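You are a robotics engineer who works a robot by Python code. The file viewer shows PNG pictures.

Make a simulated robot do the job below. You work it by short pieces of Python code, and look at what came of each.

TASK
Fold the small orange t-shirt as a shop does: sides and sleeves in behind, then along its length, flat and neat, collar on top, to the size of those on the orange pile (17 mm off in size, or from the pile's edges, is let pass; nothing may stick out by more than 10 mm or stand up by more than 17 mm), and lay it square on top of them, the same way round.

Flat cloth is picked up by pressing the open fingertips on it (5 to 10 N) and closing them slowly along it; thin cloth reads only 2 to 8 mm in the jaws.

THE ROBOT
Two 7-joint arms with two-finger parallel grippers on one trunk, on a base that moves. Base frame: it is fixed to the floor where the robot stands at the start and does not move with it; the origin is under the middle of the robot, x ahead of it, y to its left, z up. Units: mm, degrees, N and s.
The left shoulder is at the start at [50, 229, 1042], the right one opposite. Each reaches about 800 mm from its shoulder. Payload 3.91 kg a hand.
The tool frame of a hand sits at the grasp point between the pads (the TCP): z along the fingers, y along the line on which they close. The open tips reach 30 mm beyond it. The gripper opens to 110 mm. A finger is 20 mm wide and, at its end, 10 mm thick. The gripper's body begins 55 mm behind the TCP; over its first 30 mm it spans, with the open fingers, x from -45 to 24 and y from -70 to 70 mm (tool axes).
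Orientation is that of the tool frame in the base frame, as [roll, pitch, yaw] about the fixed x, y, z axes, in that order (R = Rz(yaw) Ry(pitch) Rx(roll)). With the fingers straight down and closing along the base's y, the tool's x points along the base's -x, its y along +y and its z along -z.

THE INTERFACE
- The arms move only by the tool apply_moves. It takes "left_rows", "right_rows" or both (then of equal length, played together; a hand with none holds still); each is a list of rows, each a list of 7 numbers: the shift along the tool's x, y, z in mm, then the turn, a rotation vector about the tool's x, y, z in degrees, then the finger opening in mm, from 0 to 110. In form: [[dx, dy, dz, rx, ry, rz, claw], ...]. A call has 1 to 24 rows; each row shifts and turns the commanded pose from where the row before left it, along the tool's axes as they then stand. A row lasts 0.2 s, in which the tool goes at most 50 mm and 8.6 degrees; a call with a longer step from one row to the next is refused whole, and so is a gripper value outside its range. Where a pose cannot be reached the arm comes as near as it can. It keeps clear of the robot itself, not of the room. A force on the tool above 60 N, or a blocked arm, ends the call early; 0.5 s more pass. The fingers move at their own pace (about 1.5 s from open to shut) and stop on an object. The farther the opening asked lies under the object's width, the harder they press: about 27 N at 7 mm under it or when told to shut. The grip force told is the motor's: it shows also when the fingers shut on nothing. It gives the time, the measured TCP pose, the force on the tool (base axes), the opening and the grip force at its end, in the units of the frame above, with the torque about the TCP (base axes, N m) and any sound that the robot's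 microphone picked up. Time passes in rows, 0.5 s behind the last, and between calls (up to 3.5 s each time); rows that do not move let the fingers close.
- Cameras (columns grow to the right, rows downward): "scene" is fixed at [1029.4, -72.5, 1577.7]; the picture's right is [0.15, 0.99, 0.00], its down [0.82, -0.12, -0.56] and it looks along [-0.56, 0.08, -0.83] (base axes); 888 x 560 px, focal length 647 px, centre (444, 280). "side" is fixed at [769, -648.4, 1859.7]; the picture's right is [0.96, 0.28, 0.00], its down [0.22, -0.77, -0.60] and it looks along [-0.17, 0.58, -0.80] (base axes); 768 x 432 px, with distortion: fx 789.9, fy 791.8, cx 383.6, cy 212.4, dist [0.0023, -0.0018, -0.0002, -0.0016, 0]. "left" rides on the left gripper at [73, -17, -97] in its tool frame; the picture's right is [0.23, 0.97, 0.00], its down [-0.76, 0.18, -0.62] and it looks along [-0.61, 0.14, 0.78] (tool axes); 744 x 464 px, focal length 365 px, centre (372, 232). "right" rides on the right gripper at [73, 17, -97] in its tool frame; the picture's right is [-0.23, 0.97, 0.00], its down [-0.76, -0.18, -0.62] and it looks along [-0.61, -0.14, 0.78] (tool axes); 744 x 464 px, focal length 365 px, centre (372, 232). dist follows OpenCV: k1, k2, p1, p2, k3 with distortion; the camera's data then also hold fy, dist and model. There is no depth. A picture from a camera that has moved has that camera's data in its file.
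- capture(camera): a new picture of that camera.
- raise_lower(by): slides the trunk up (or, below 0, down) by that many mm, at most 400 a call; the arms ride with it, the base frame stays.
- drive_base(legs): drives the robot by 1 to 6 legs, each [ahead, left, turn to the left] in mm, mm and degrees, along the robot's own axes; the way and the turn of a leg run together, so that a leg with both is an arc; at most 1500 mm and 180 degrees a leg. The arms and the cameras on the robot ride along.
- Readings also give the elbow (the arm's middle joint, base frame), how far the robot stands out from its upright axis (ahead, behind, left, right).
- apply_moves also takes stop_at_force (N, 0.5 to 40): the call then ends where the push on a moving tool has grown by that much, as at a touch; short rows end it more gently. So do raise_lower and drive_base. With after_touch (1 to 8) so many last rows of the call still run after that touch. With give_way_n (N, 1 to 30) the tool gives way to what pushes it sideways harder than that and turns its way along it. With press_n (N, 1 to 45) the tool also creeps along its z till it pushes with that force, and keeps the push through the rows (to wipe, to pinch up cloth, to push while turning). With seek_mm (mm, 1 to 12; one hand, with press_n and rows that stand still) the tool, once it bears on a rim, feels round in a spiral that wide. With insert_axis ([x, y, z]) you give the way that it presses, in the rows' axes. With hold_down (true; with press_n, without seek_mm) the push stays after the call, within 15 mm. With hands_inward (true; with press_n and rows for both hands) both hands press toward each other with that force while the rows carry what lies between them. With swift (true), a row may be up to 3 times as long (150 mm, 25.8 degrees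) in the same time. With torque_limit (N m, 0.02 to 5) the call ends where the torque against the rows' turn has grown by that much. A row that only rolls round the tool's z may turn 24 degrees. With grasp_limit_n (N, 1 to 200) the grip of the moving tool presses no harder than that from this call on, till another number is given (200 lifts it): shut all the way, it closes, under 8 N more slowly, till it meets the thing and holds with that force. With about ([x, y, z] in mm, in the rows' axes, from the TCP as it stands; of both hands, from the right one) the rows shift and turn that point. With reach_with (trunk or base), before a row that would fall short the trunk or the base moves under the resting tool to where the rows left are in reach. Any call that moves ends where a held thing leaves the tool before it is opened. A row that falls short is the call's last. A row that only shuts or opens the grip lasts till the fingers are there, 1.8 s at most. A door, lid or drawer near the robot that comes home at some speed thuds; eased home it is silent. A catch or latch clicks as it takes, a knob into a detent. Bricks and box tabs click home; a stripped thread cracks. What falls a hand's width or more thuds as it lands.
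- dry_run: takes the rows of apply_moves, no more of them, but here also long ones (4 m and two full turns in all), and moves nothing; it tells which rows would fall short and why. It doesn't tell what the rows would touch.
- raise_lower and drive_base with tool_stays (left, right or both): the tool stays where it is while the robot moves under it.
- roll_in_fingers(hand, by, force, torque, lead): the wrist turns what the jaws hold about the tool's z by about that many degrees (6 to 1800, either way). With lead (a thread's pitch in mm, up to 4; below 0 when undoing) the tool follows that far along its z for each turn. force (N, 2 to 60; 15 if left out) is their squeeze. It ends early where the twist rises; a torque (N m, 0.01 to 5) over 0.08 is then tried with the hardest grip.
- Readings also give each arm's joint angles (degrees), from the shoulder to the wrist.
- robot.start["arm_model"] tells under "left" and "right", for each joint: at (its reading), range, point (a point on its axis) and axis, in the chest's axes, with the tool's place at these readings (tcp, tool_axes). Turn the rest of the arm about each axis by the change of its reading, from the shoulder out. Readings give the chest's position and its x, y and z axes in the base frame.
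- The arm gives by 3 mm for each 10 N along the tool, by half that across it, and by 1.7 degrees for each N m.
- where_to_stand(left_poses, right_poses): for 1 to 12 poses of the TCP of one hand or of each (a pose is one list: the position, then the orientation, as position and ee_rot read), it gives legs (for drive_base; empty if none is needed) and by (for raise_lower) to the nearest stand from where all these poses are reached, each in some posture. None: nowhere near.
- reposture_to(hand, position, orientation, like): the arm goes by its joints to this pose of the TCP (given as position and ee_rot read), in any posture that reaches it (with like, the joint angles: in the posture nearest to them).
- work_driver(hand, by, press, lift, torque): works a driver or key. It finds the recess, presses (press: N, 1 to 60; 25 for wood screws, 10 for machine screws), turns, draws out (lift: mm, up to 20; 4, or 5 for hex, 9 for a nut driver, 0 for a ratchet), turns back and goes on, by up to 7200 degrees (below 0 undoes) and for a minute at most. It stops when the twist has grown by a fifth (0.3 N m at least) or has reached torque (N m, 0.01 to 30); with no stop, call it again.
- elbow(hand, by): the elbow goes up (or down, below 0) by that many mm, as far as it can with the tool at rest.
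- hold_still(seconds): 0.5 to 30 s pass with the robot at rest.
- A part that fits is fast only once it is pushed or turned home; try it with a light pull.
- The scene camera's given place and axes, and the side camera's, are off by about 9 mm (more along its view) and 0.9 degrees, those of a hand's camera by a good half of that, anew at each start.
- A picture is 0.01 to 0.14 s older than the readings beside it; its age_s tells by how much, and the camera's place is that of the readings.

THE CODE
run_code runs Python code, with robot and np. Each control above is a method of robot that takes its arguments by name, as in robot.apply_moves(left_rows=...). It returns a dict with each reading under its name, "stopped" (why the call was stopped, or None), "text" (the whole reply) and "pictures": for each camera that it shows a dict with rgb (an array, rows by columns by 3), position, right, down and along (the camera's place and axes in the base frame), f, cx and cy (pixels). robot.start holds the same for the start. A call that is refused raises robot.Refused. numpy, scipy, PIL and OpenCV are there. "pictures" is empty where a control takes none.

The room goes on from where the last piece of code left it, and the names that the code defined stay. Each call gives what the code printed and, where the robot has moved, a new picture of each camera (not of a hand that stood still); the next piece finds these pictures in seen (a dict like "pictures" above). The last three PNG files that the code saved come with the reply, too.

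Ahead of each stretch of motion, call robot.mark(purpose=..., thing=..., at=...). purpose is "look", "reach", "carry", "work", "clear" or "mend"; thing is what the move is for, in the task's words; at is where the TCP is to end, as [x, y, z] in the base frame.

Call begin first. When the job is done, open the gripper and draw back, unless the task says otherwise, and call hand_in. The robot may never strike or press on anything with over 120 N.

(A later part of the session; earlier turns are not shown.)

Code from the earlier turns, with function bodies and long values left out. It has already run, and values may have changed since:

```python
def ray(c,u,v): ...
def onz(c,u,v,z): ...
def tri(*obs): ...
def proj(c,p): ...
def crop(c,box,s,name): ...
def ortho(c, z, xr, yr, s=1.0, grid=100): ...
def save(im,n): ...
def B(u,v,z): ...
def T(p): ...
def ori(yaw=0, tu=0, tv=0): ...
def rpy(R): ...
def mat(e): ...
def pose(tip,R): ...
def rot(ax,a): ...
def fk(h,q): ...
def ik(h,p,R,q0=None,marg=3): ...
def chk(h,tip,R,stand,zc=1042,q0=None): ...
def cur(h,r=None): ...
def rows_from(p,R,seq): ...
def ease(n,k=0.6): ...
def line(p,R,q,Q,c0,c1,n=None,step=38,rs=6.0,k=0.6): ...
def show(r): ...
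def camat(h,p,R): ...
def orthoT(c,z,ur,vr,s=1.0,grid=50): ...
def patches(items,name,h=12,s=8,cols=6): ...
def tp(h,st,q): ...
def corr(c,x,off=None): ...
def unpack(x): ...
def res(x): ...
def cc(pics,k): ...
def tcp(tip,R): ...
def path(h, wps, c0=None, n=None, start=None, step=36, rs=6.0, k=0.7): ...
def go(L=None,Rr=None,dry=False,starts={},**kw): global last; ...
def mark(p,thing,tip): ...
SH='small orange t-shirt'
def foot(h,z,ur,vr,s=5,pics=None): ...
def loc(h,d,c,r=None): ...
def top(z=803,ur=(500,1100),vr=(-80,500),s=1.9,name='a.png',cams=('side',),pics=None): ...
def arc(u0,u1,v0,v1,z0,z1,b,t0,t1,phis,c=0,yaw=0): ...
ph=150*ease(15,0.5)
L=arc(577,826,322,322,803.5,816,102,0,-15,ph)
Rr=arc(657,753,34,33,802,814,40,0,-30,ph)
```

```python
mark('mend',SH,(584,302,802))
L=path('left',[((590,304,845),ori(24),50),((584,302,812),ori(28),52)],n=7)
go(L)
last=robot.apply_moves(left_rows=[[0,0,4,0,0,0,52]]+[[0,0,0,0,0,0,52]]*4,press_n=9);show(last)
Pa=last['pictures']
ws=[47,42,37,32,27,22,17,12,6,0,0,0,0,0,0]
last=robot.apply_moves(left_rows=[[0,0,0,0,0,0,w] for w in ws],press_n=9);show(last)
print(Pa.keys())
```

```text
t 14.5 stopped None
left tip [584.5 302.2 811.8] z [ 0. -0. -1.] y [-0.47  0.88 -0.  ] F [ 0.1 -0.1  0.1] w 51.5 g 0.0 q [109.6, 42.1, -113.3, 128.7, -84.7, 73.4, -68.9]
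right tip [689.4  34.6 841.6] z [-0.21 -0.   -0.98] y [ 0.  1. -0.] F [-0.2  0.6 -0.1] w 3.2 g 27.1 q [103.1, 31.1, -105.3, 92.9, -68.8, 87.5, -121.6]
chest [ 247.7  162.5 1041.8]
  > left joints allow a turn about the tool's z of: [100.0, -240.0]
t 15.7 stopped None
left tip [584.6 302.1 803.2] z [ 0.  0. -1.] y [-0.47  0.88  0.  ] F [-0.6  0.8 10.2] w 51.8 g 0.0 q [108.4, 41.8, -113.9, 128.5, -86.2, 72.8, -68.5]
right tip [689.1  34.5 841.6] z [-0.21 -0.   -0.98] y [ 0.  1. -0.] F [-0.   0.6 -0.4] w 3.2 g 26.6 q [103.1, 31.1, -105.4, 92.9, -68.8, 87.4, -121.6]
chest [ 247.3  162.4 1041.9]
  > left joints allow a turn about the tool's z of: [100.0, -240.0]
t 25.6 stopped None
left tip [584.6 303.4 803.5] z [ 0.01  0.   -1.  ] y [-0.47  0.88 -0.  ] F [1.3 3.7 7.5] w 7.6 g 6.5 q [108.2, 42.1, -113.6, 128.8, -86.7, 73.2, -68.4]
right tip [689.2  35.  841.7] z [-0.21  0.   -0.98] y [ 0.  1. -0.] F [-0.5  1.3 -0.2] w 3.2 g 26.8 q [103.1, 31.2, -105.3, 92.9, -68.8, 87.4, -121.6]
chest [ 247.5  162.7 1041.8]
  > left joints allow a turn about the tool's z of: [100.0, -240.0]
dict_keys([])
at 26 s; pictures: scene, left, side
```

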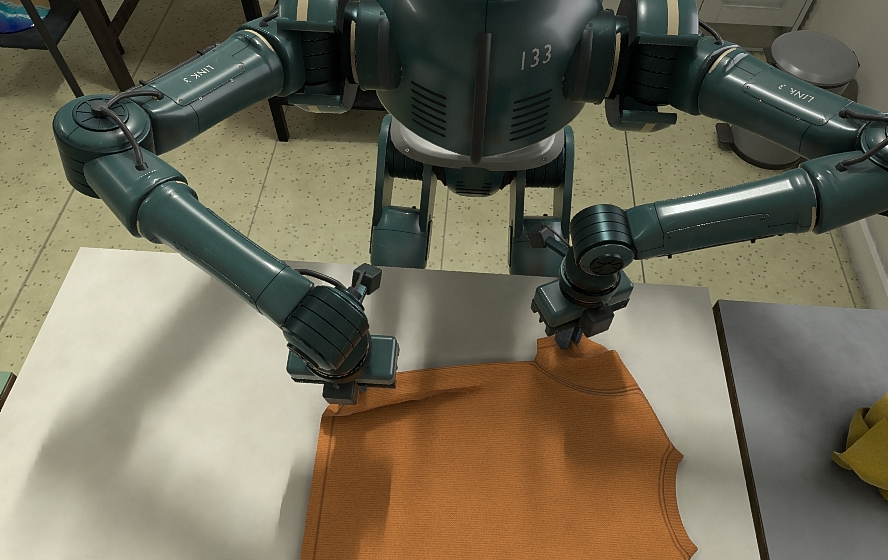

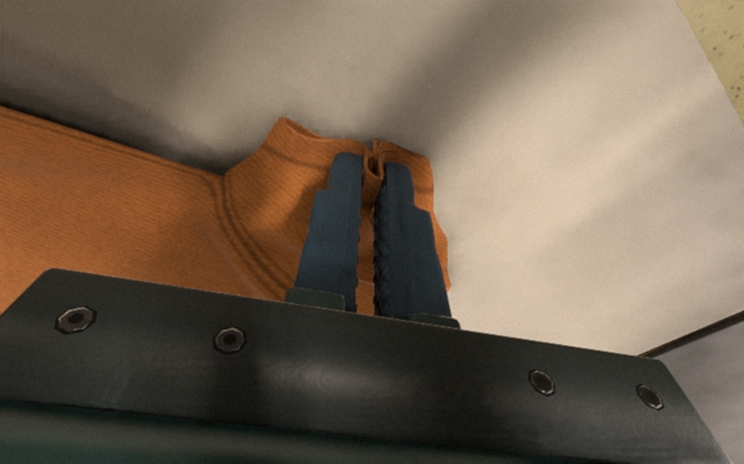

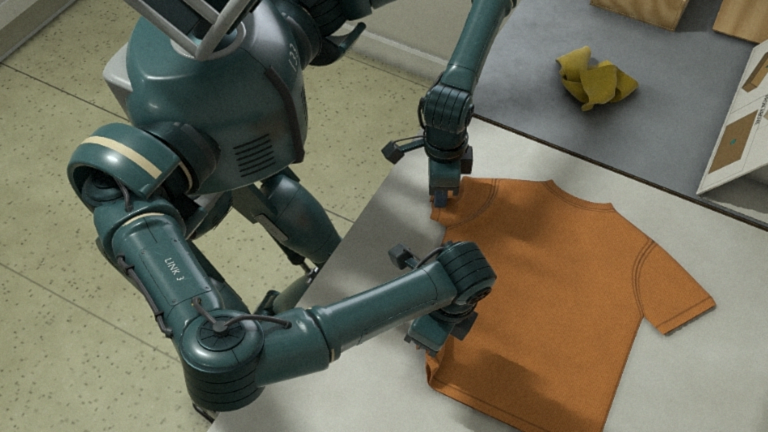

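```python
mark('mend',SH,(584,303,805))
crop(seen['left'],(270,90,470,260),5,'b.png')
last=robot.apply_moves(left_rows=[[0,0,-1.5,0,0,0,0],[0,0,0,0,0,0,0],[0,0,0,0,0,0,0]]);show(last)
def snap(*ks):
    out={}
    for k in ks: out.update(robot.capture(camera=k)['pictures'])
    return out
pp=snap('side');top(pics=pp)
```

```text
t 26.3 stopped None
left tip [584.6 303.4 803.7] z [ 0.01  0.   -1.  ] y [-0.47  0.88 -0.  ] F [1.5 3.4 5.5] w 7.4 g 5.4 q [108.2, 42.1, -113.5, 128.8, -86.7, 73.2, -68.4]
right tip [689.3  35.  841.8] z [-0.21  0.   -0.98] y [ 0.  1. -0.] F [-0.5  1.3 -0.3] w 3.2 g 27.2 q [103.1, 31.2, -105.3, 92.9, -68.7, 87.4, -121.6]
chest [ 247.6  162.7 1041.8]
  > left joints allow a turn about the tool's z of: [100.0, -240.0]
at 26 s; pictures: scene, side, b.png, a.png
```

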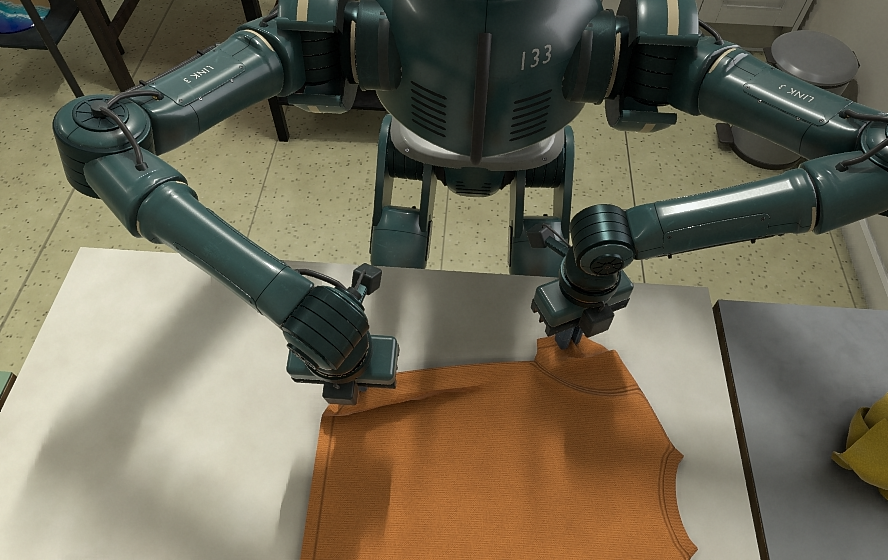

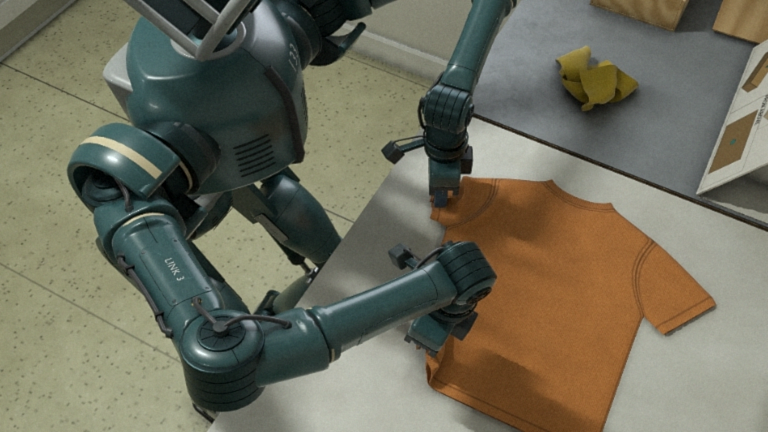

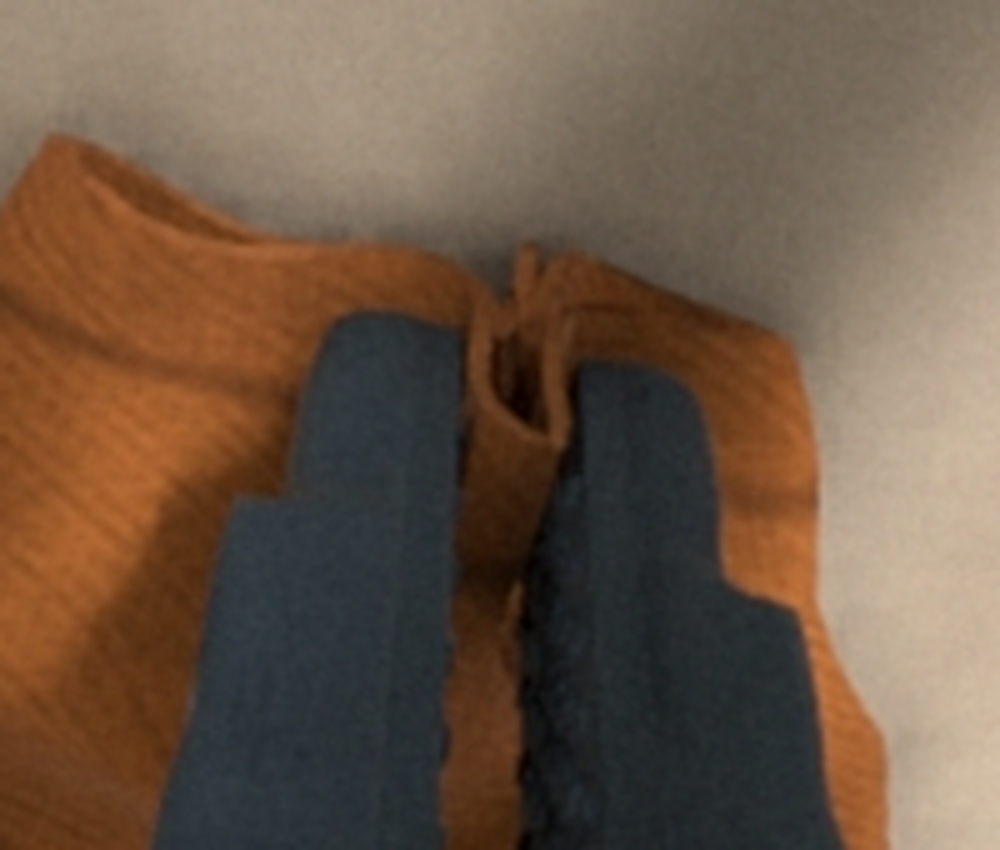

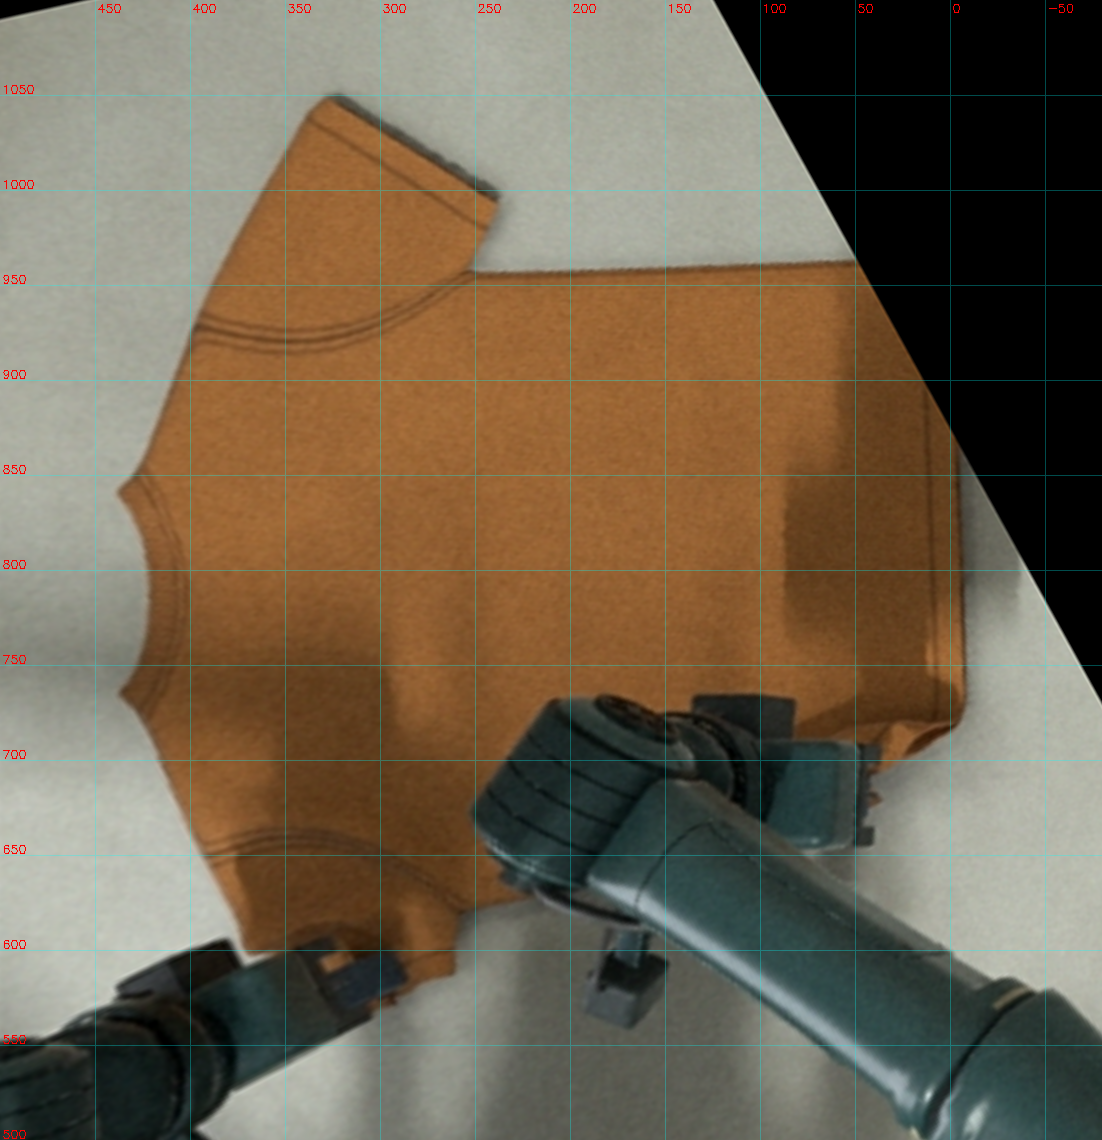

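```python
mark('work',SH,(585,303,810))
last=robot.apply_moves(left_rows=[[0,0,-1.5,0,0,0,0],[0,0,-1.5,0,0,0,0],[0,0,-1.5,0,0,0,0],[0,0,-2,0,0,0,0]]);show(last)
pp=snap('left');crop(pp['left'],(270,90,470,260),5,'b.png')
```

```text
t 27.4 stopped None
left tip [584.8 302.7 807.4] z [ 0.  0. -1.] y [-0.47  0.88 -0.  ] F [ 0.7  2.3 -0.3] w 6.9 g 4.2 q [108.5, 42.3, -113.1, 128.8, -85.9, 73.6, -68.7]
right tip [689.3  34.9 841.8] z [-0.21 -0.   -0.98] y [ 0.  1. -0.] F [-0.5  1.4 -0.2] w 3.2 g 26.8 q [103.1, 31.2, -105.3, 92.9, -68.7, 87.4, -121.6]
chest [ 247.7  162.7 1041.8]
  > left joints allow a turn about the tool's z of: [100.0, -240.0]
at 27 s; pictures: scene, left, side, b.png
```

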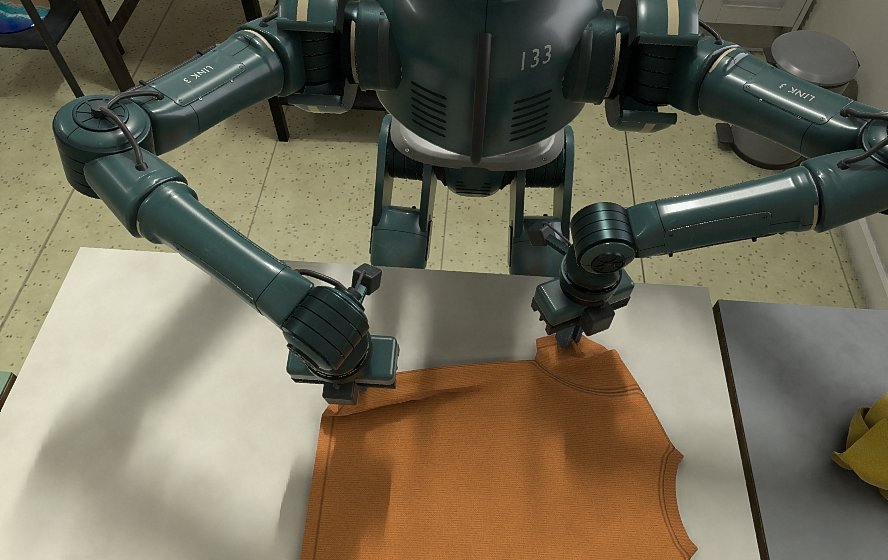

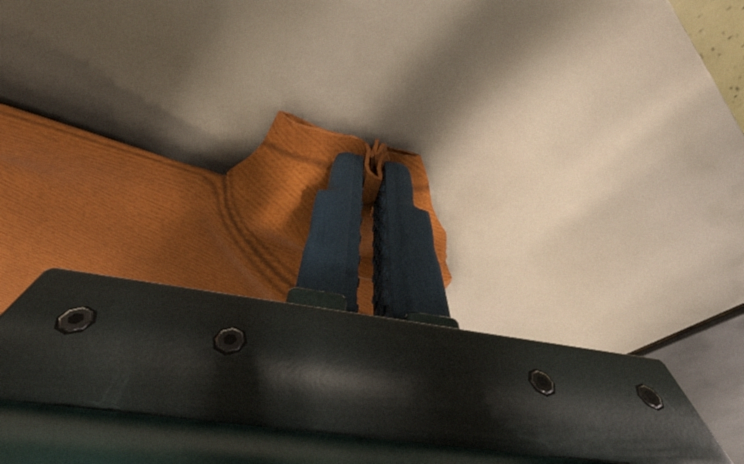

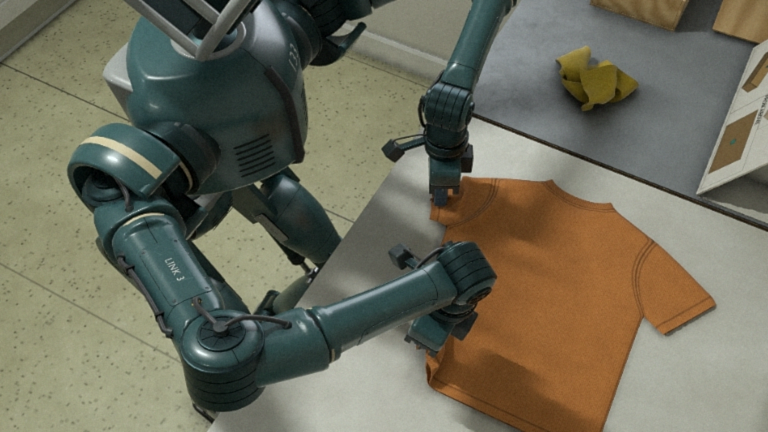

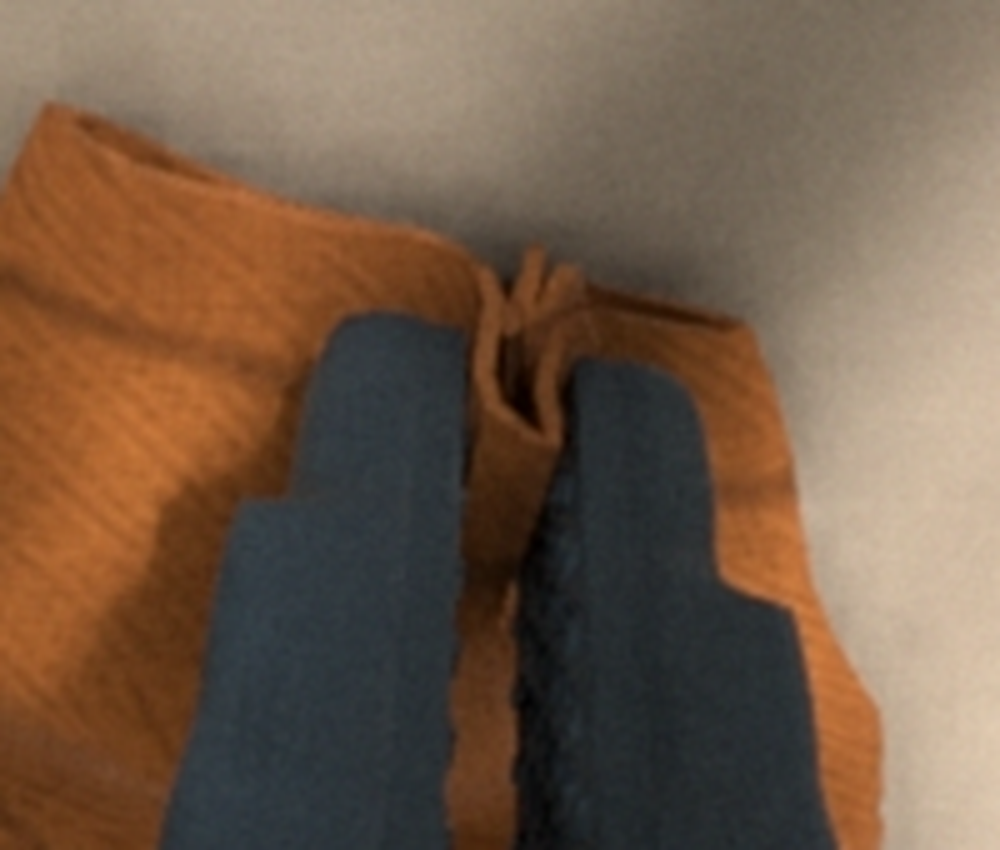

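```python
def arc2(p0,p1,b,o0,o1,phis,c=0):
    seq=[];p0,p1,o0,o1=map(lambda a:np.array(a,float),(p0,p1,o0,o1))
    for ph in np.radians(phis):
        s=(1-np.cos(ph))/2;f=ph/np.pi
        R=ori(*(o0+(o1-o0)*f));q=p0+(p1-p0)*s;q[2]=p0[2]+(p1[2]-p0[2])*f+b*np.sin(ph)
        seq.append((tcp(q,R),R,c))
    return seq
ph=140*ease(16,0.6)
L=arc2((585,303,807.5),(800,303,818),88,(28,0,0),(-8,-22,0),ph)
Rr=[]
for a in ph:
    f=np.clip((a-65)/75,0,1);R=ori(0,-12-18*f)
    Rr.append((tcp((689.3+48*f,35,841.8+4*np.sin(np.pi*f)-8*f),R),R,0))
mark('work',SH,(775,303,872))
go(L,Rr)
pp=snap('side','scene');top(pics=pp);top(pics=pp,cams=('scene',),name='b.png',ur=(500,950))
```

```text
t 30.9 stopped None
left tip [767.7 303.3 866. ] z [-0.32  0.01 -0.95] y [0.01 1.   0.01] F [-16.4   2.9 -12. ] w 1.4 g 26.1 q [100.0, 19.3, -103.1, 59.9, -65.4, 101.0, -140.4]
right tip [736.7  35.5 833.6] z [-0.5   0.   -0.87] y [ 0.  1. -0.] F [ 0.2  0.1 -0.5] w 3.2 g 26.7 q [95.0, 15.9, -104.8, 55.5, -59.8, 105.3, -140.7]
chest [ 247.6  162.9 1042.1]
  > left joints allow a turn about the tool's z of: [30.0, -320.0]
  > right joints allow a turn about the tool's z of: [320.0, -30.0]
at 31 s; pictures: scene, right, left, side, a.png, b.png
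```

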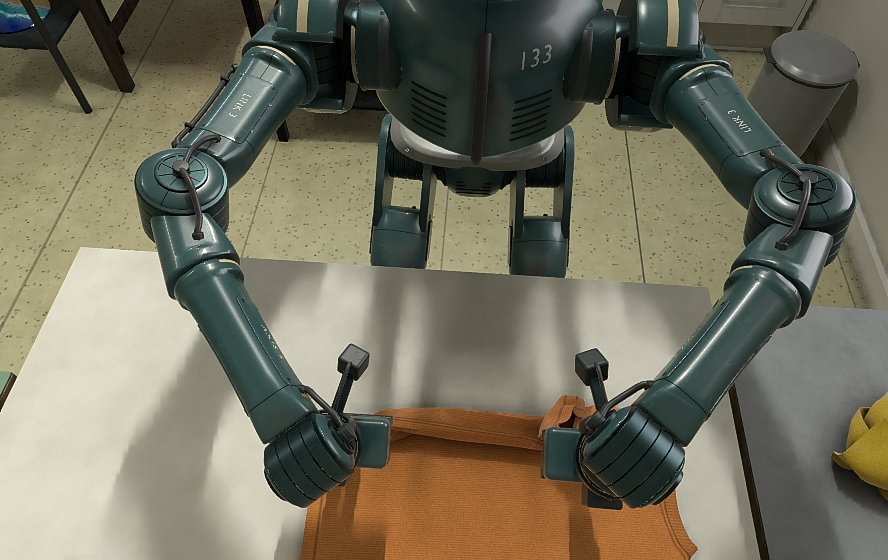

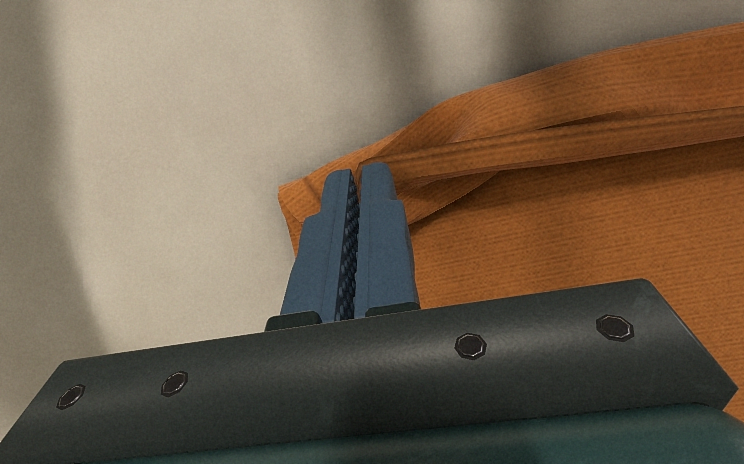

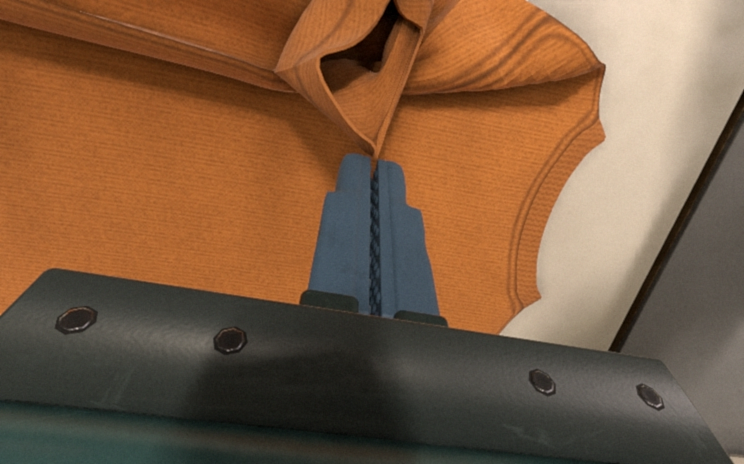

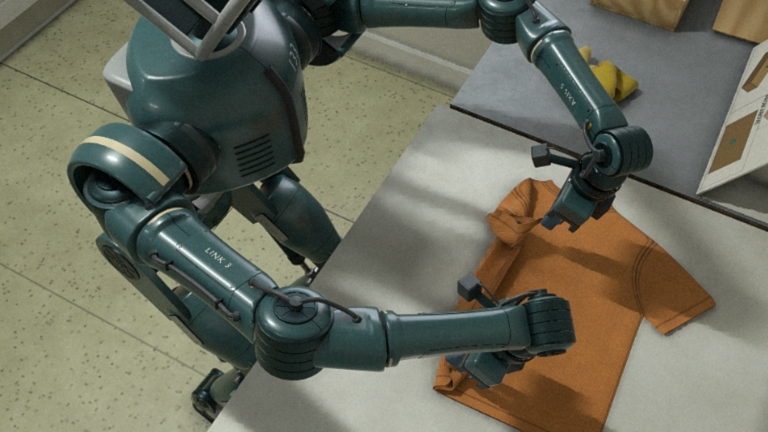

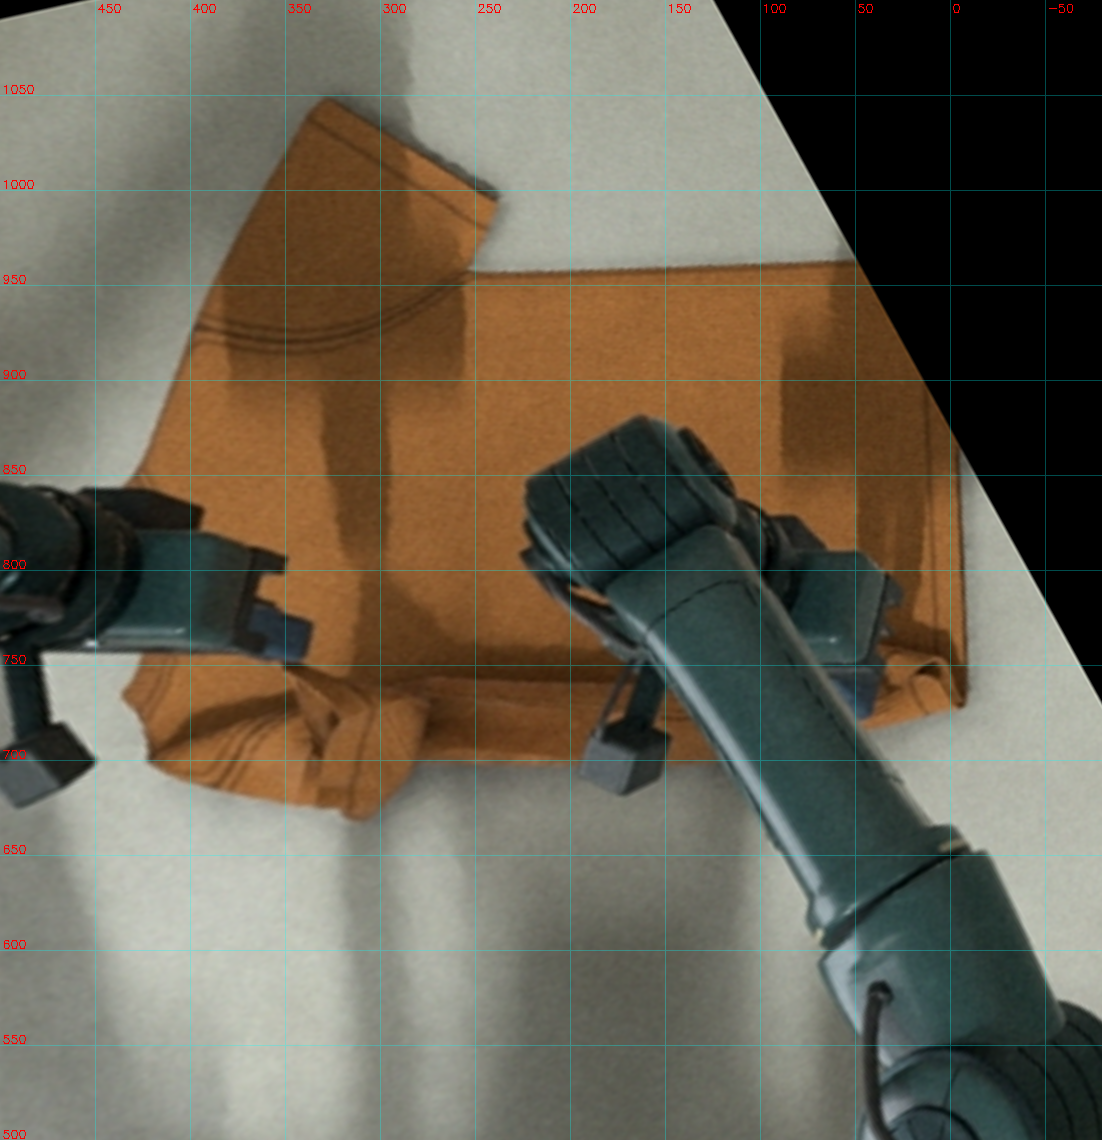

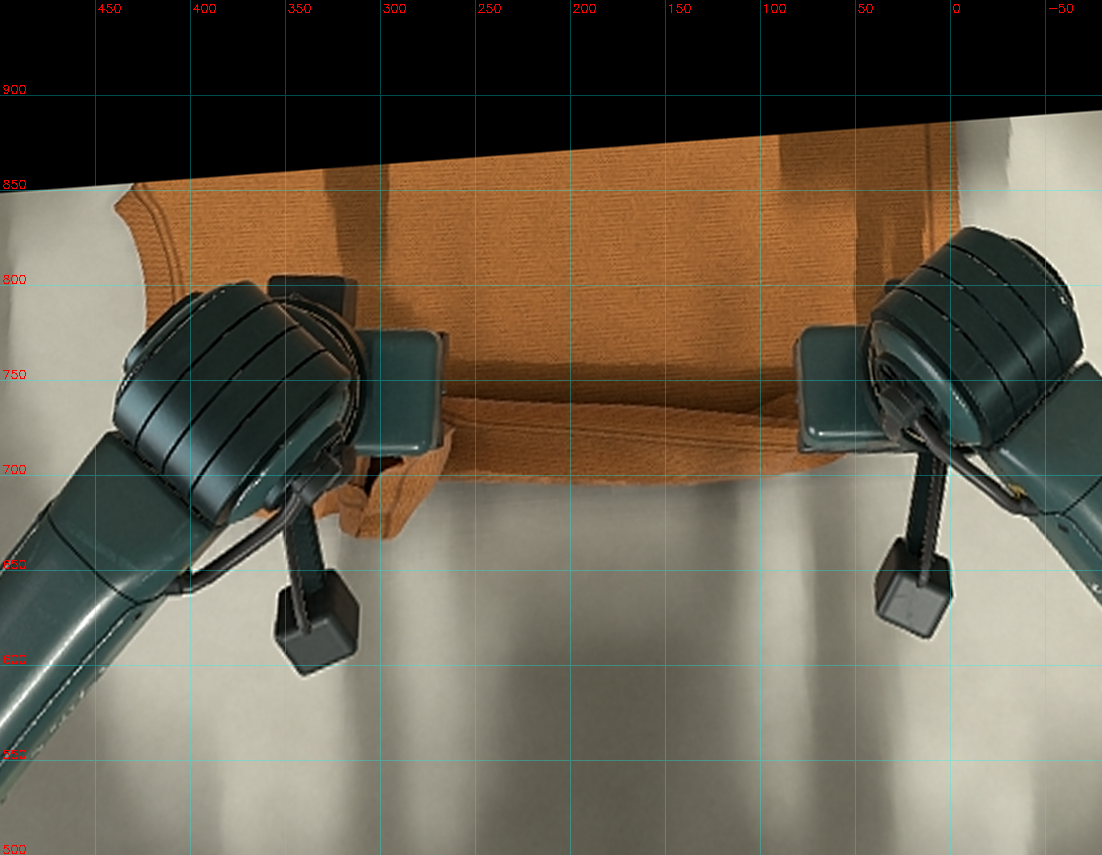

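```python
P5=dict(seen)
print(last['text'])
p,R=cur('left');F=np.array(last['left_wrist_force']);M=np.array(last['left_moment'])
print('lever',T(np.cross(F,M)/F.dot(F)*1000), 'tip expected M',np.cross(0.03*R[:,2],F),M)
crop(seen['left'],(230,0,620,200),3,'a.png')
crop(seen['side'],(460,150,620,270),7,'b.png')
crop(seen['scene'],(510,370,650,470),8,'c.png')
```

```text
time_s: 30.9
left_position: [825.1, 123.4, 894.4]
left_ee_rot: [179.7, -18.6, 167.0]
left_wrist_force: [-15.3, 6.5, -12.0]
left_moment: [0.16, 0.18, -0.04]
left_gripper_width: 1.4
left_grasp_force: 26.1
left_joint angles: [100.0, 19.3, -103.1, 59.9, -65.4, 101.0, -140.4]
left_elbow: [684.0, 331.9, 1089.2]
right_position: [740.8, -131.9, 859.6]
right_ee_rot: [-180.0, -29.8, 167.2]
right_wrist_force: [0.2, 0.1, -0.5]
right_moment: [-0.01, 0.05, -0.02]
right_gripper_width: 3.2
right_grasp_force: 26.7
right_joint angles: [95.0, 15.9, -104.8, 55.5, -59.8, 105.3, -140.7]
right_elbow: [556.1, -263.0, 1062.9]
left joints allow a turn about the tool's z of: [30.0, -320.0]
right joints allow a turn about the tool's z of: [320.0, -30.0]
trunk travel left (down, up): [-262.0, 241.0]
robot x, y, heading: [277.0, 103.5, -12.9]
stands out: [660.0, 300.0, 380.0, 370.0]
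chest position: [277.5, 104.0, 1042.1]
chest axes: [[0.9751, -0.2217, 0.0002], [0.2217, 0.9751, -0.0006], [-0.0001, 0.0006, 1.0]]
lever [ 5.74 -4.87 -9.03] tip expected M [ 0.16  0.32 -0.03] [ 0.16  0.18 -0.04]
at 31 s; pictures: a.png, b.png, c.png
```

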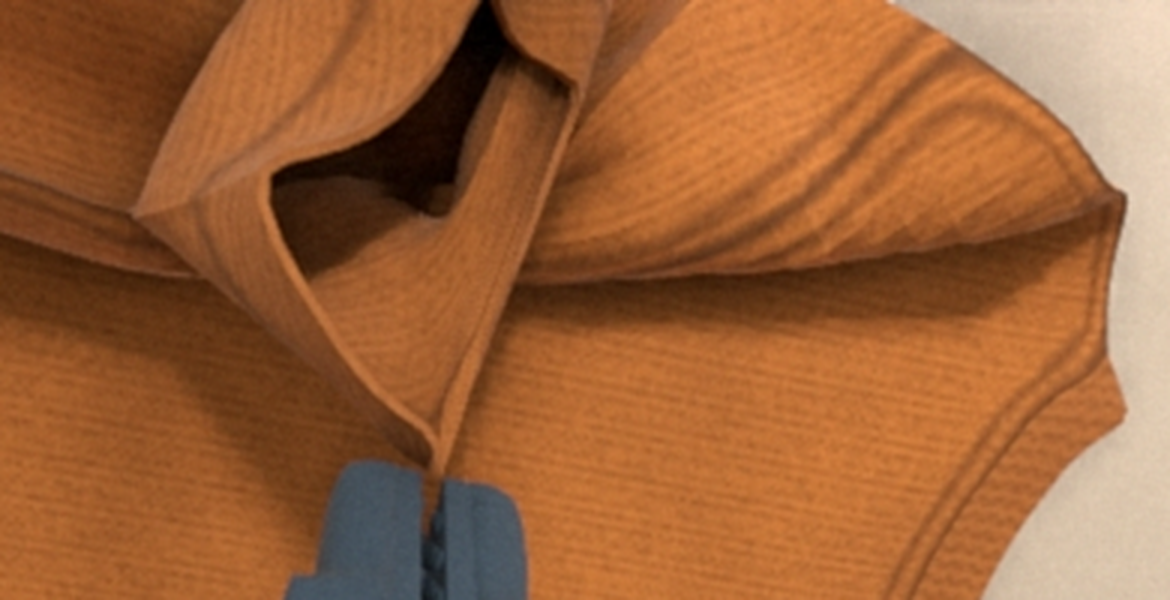

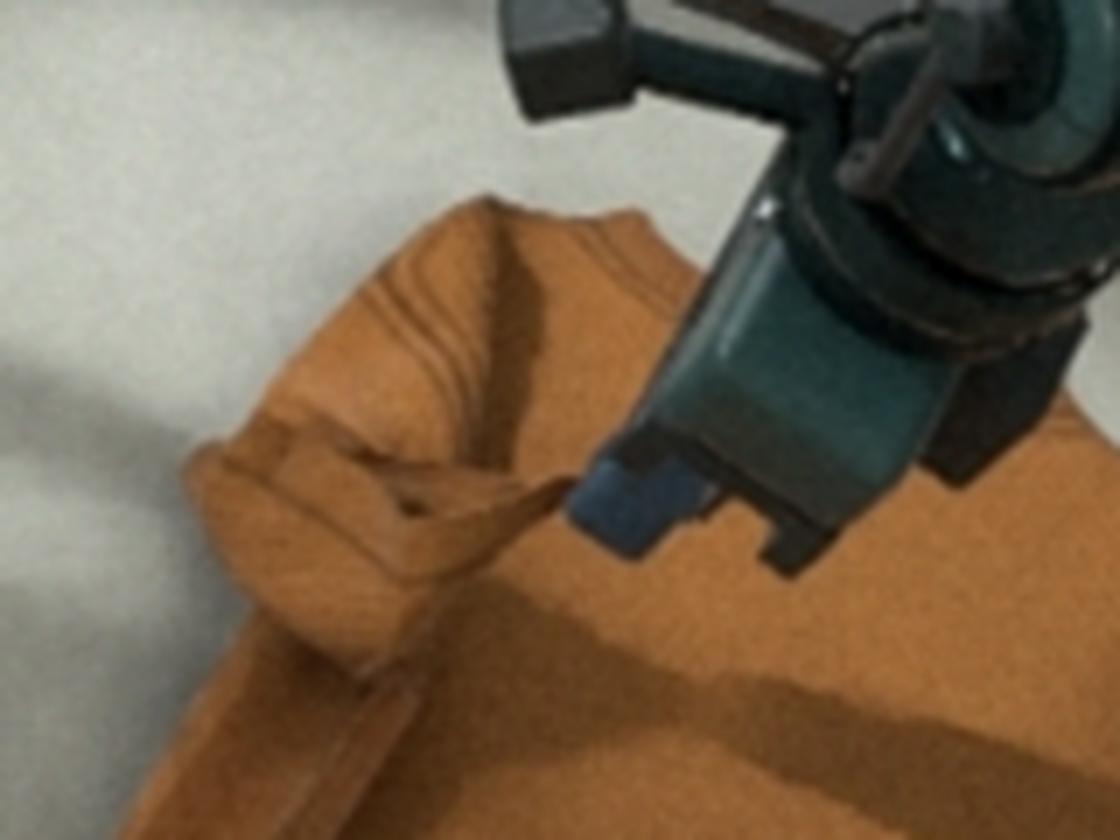

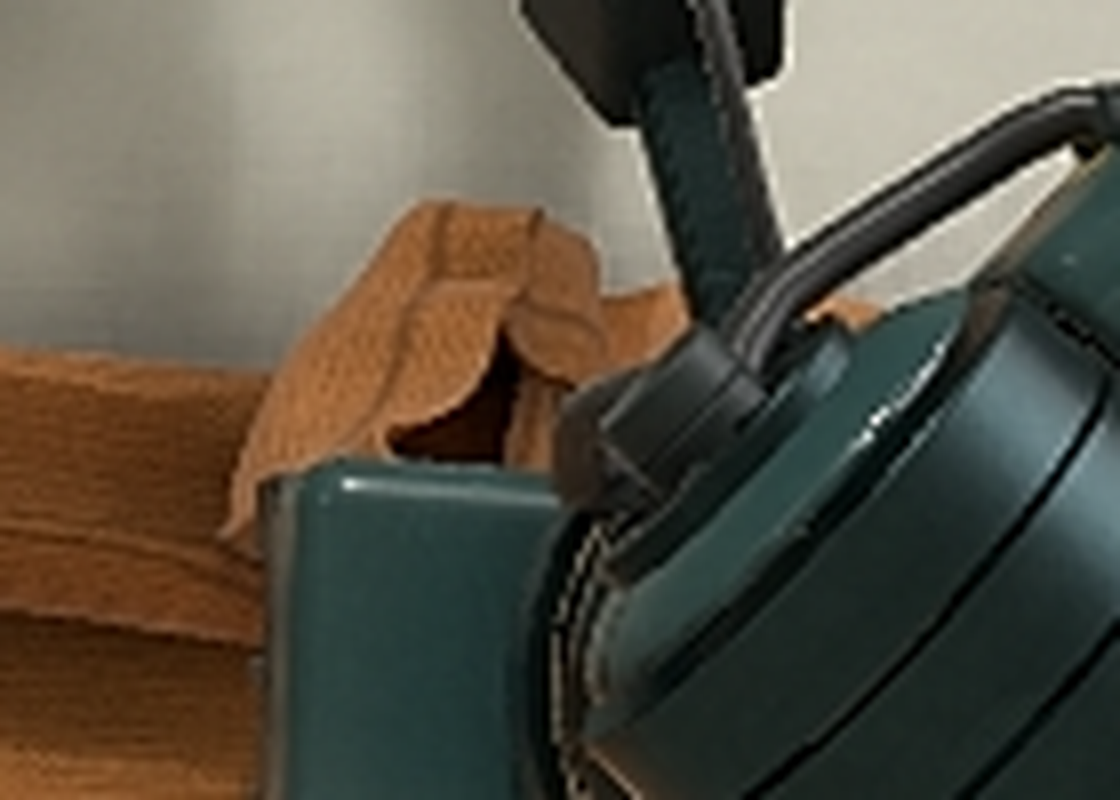

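```python
def triT(pics,*obs):
    p,e=tri(*[(cc(pics,k),u,v) for k,u,v in obs]);return T(p).round(1),e
print(triT(P5,('scene',510+440/8,370+205/8),('side',460+190/7,150+455/7)))
print(triT(P5,('scene',510+505/8,370+320/8),('left',230+497/3,2)))
print(triT(P5,('scene',510+222/8,370+535/8),('left',230+135/3,214/3),('side',460+360/7,150+685/7)))
print(triT(P5,('scene',510+380/8,370+430/8),('left',230+268/3,172/3),('side',460+400/7,150+575/7)))
last=robot.hold_still(seconds=1.5);show(last)
pp=snap('left','scene','side')
crop(pp['left'],(230,0,620,200),3,'a.png')
crop(pp['side'],(460,150,620,270),7,'b.png')
```

```text
(array([676.2, 293.8, 827.2]), [2.0, 2.0])
(array([698.6, 302.4, 830.8]), [1.0, 1.0])
(array([734.7, 257.4, 825.6]), [1.8, 1.4, 1.2])
(array([728.4, 277. , 846.3]), [5.0, 0.8, 5.6])
t 33.0 stopped None
left tip [767.6 303.4 866. ] z [-0.32  0.01 -0.95] y [0.01 1.   0.01] F [-16.2   3.1 -11.8] w 1.4 g 26.0 q [100.0, 19.3, -103.2, 60.0, -65.5, 100.9, -140.3]
right tip [736.5  35.6 833.8] z [-0.49  0.   -0.87] y [ 0.  1. -0.] F [ 0.3  0.3 -0.8] w 3.2 g 27.4 q [95.0, 16.0, -104.8, 55.7, -59.8, 105.2, -140.6]
chest [ 247.4  162.9 1042. ]
at 33 s; pictures: scene, side, a.png, b.png
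```

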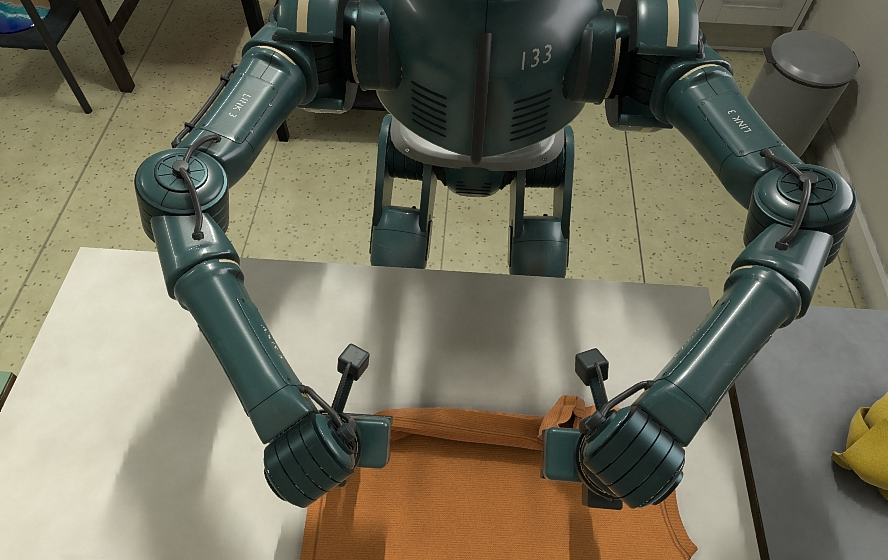

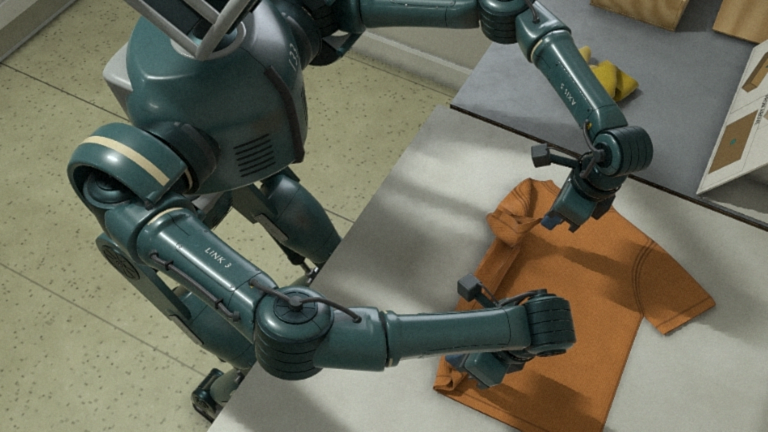

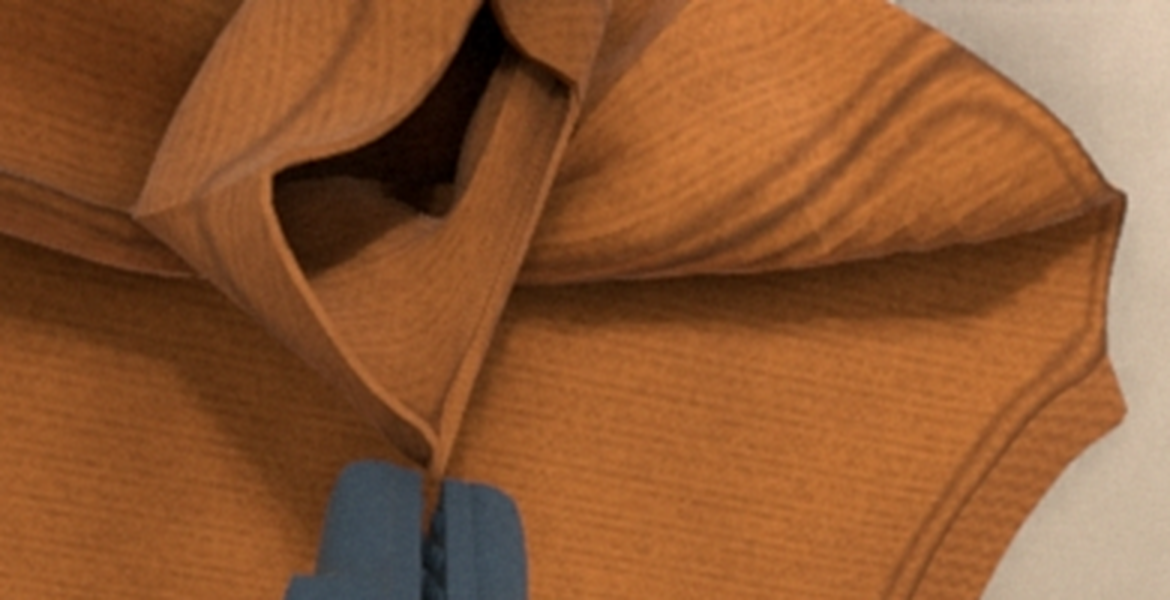

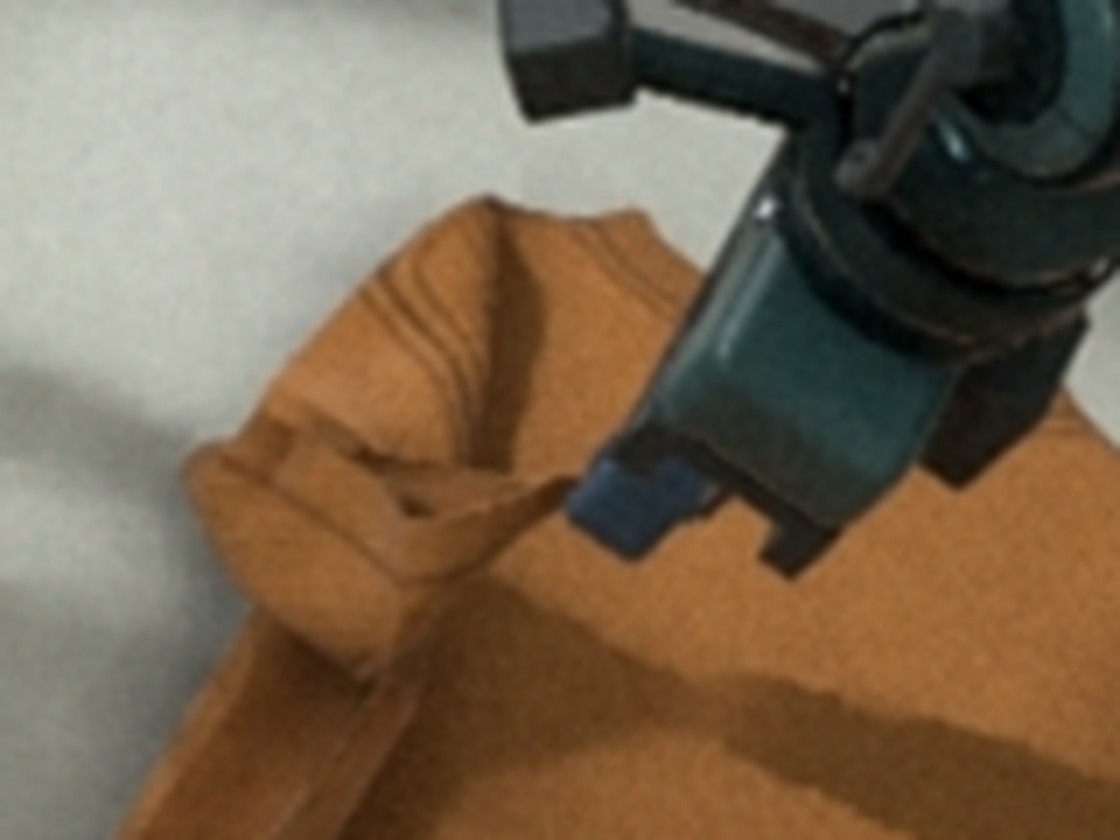

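```python
mark('mend',SH,(745,306,853))
R=cur('left')[1]
rows=[[*map(float,R.T@B(-7.5,0.8,-5)),0,0,0,0]]*4
last=robot.apply_moves(left_rows=rows);show(last)
pp=snap('left','scene','side')
crop(pp['left'],(230,0,620,200),3,'a.png')
crop(pp['side'],(460,150,620,270),7,'b.png')
crop(pp['scene'],(510,370,650,470),8,'c.png')
```

```text
t 34.2 stopped None
left tip [745.7 304.8 851.9] z [-0.3   0.   -0.95] y [-0.  1.  0.] F [-0.6 -0.  -0.3] w 1.4 g 26.5 q [100.6, 24.1, -104.6, 70.6, -65.4, 96.1, -135.3]
right tip [736.9  35.2 833.4] z [-0.5   0.   -0.87] y [0. 1. 0.] F [ 0.3  0.3 -0.5] w 3.2 g 27.5 q [95.0, 16.0, -104.8, 55.7, -59.8, 105.2, -140.6]
chest [ 247.8  162.5 1042.2]
  > left joints allow a turn about the tool's z of: [40.0, -320.0]
at 34 s; pictures: scene, left, side, a.png, b.png, c.png
```

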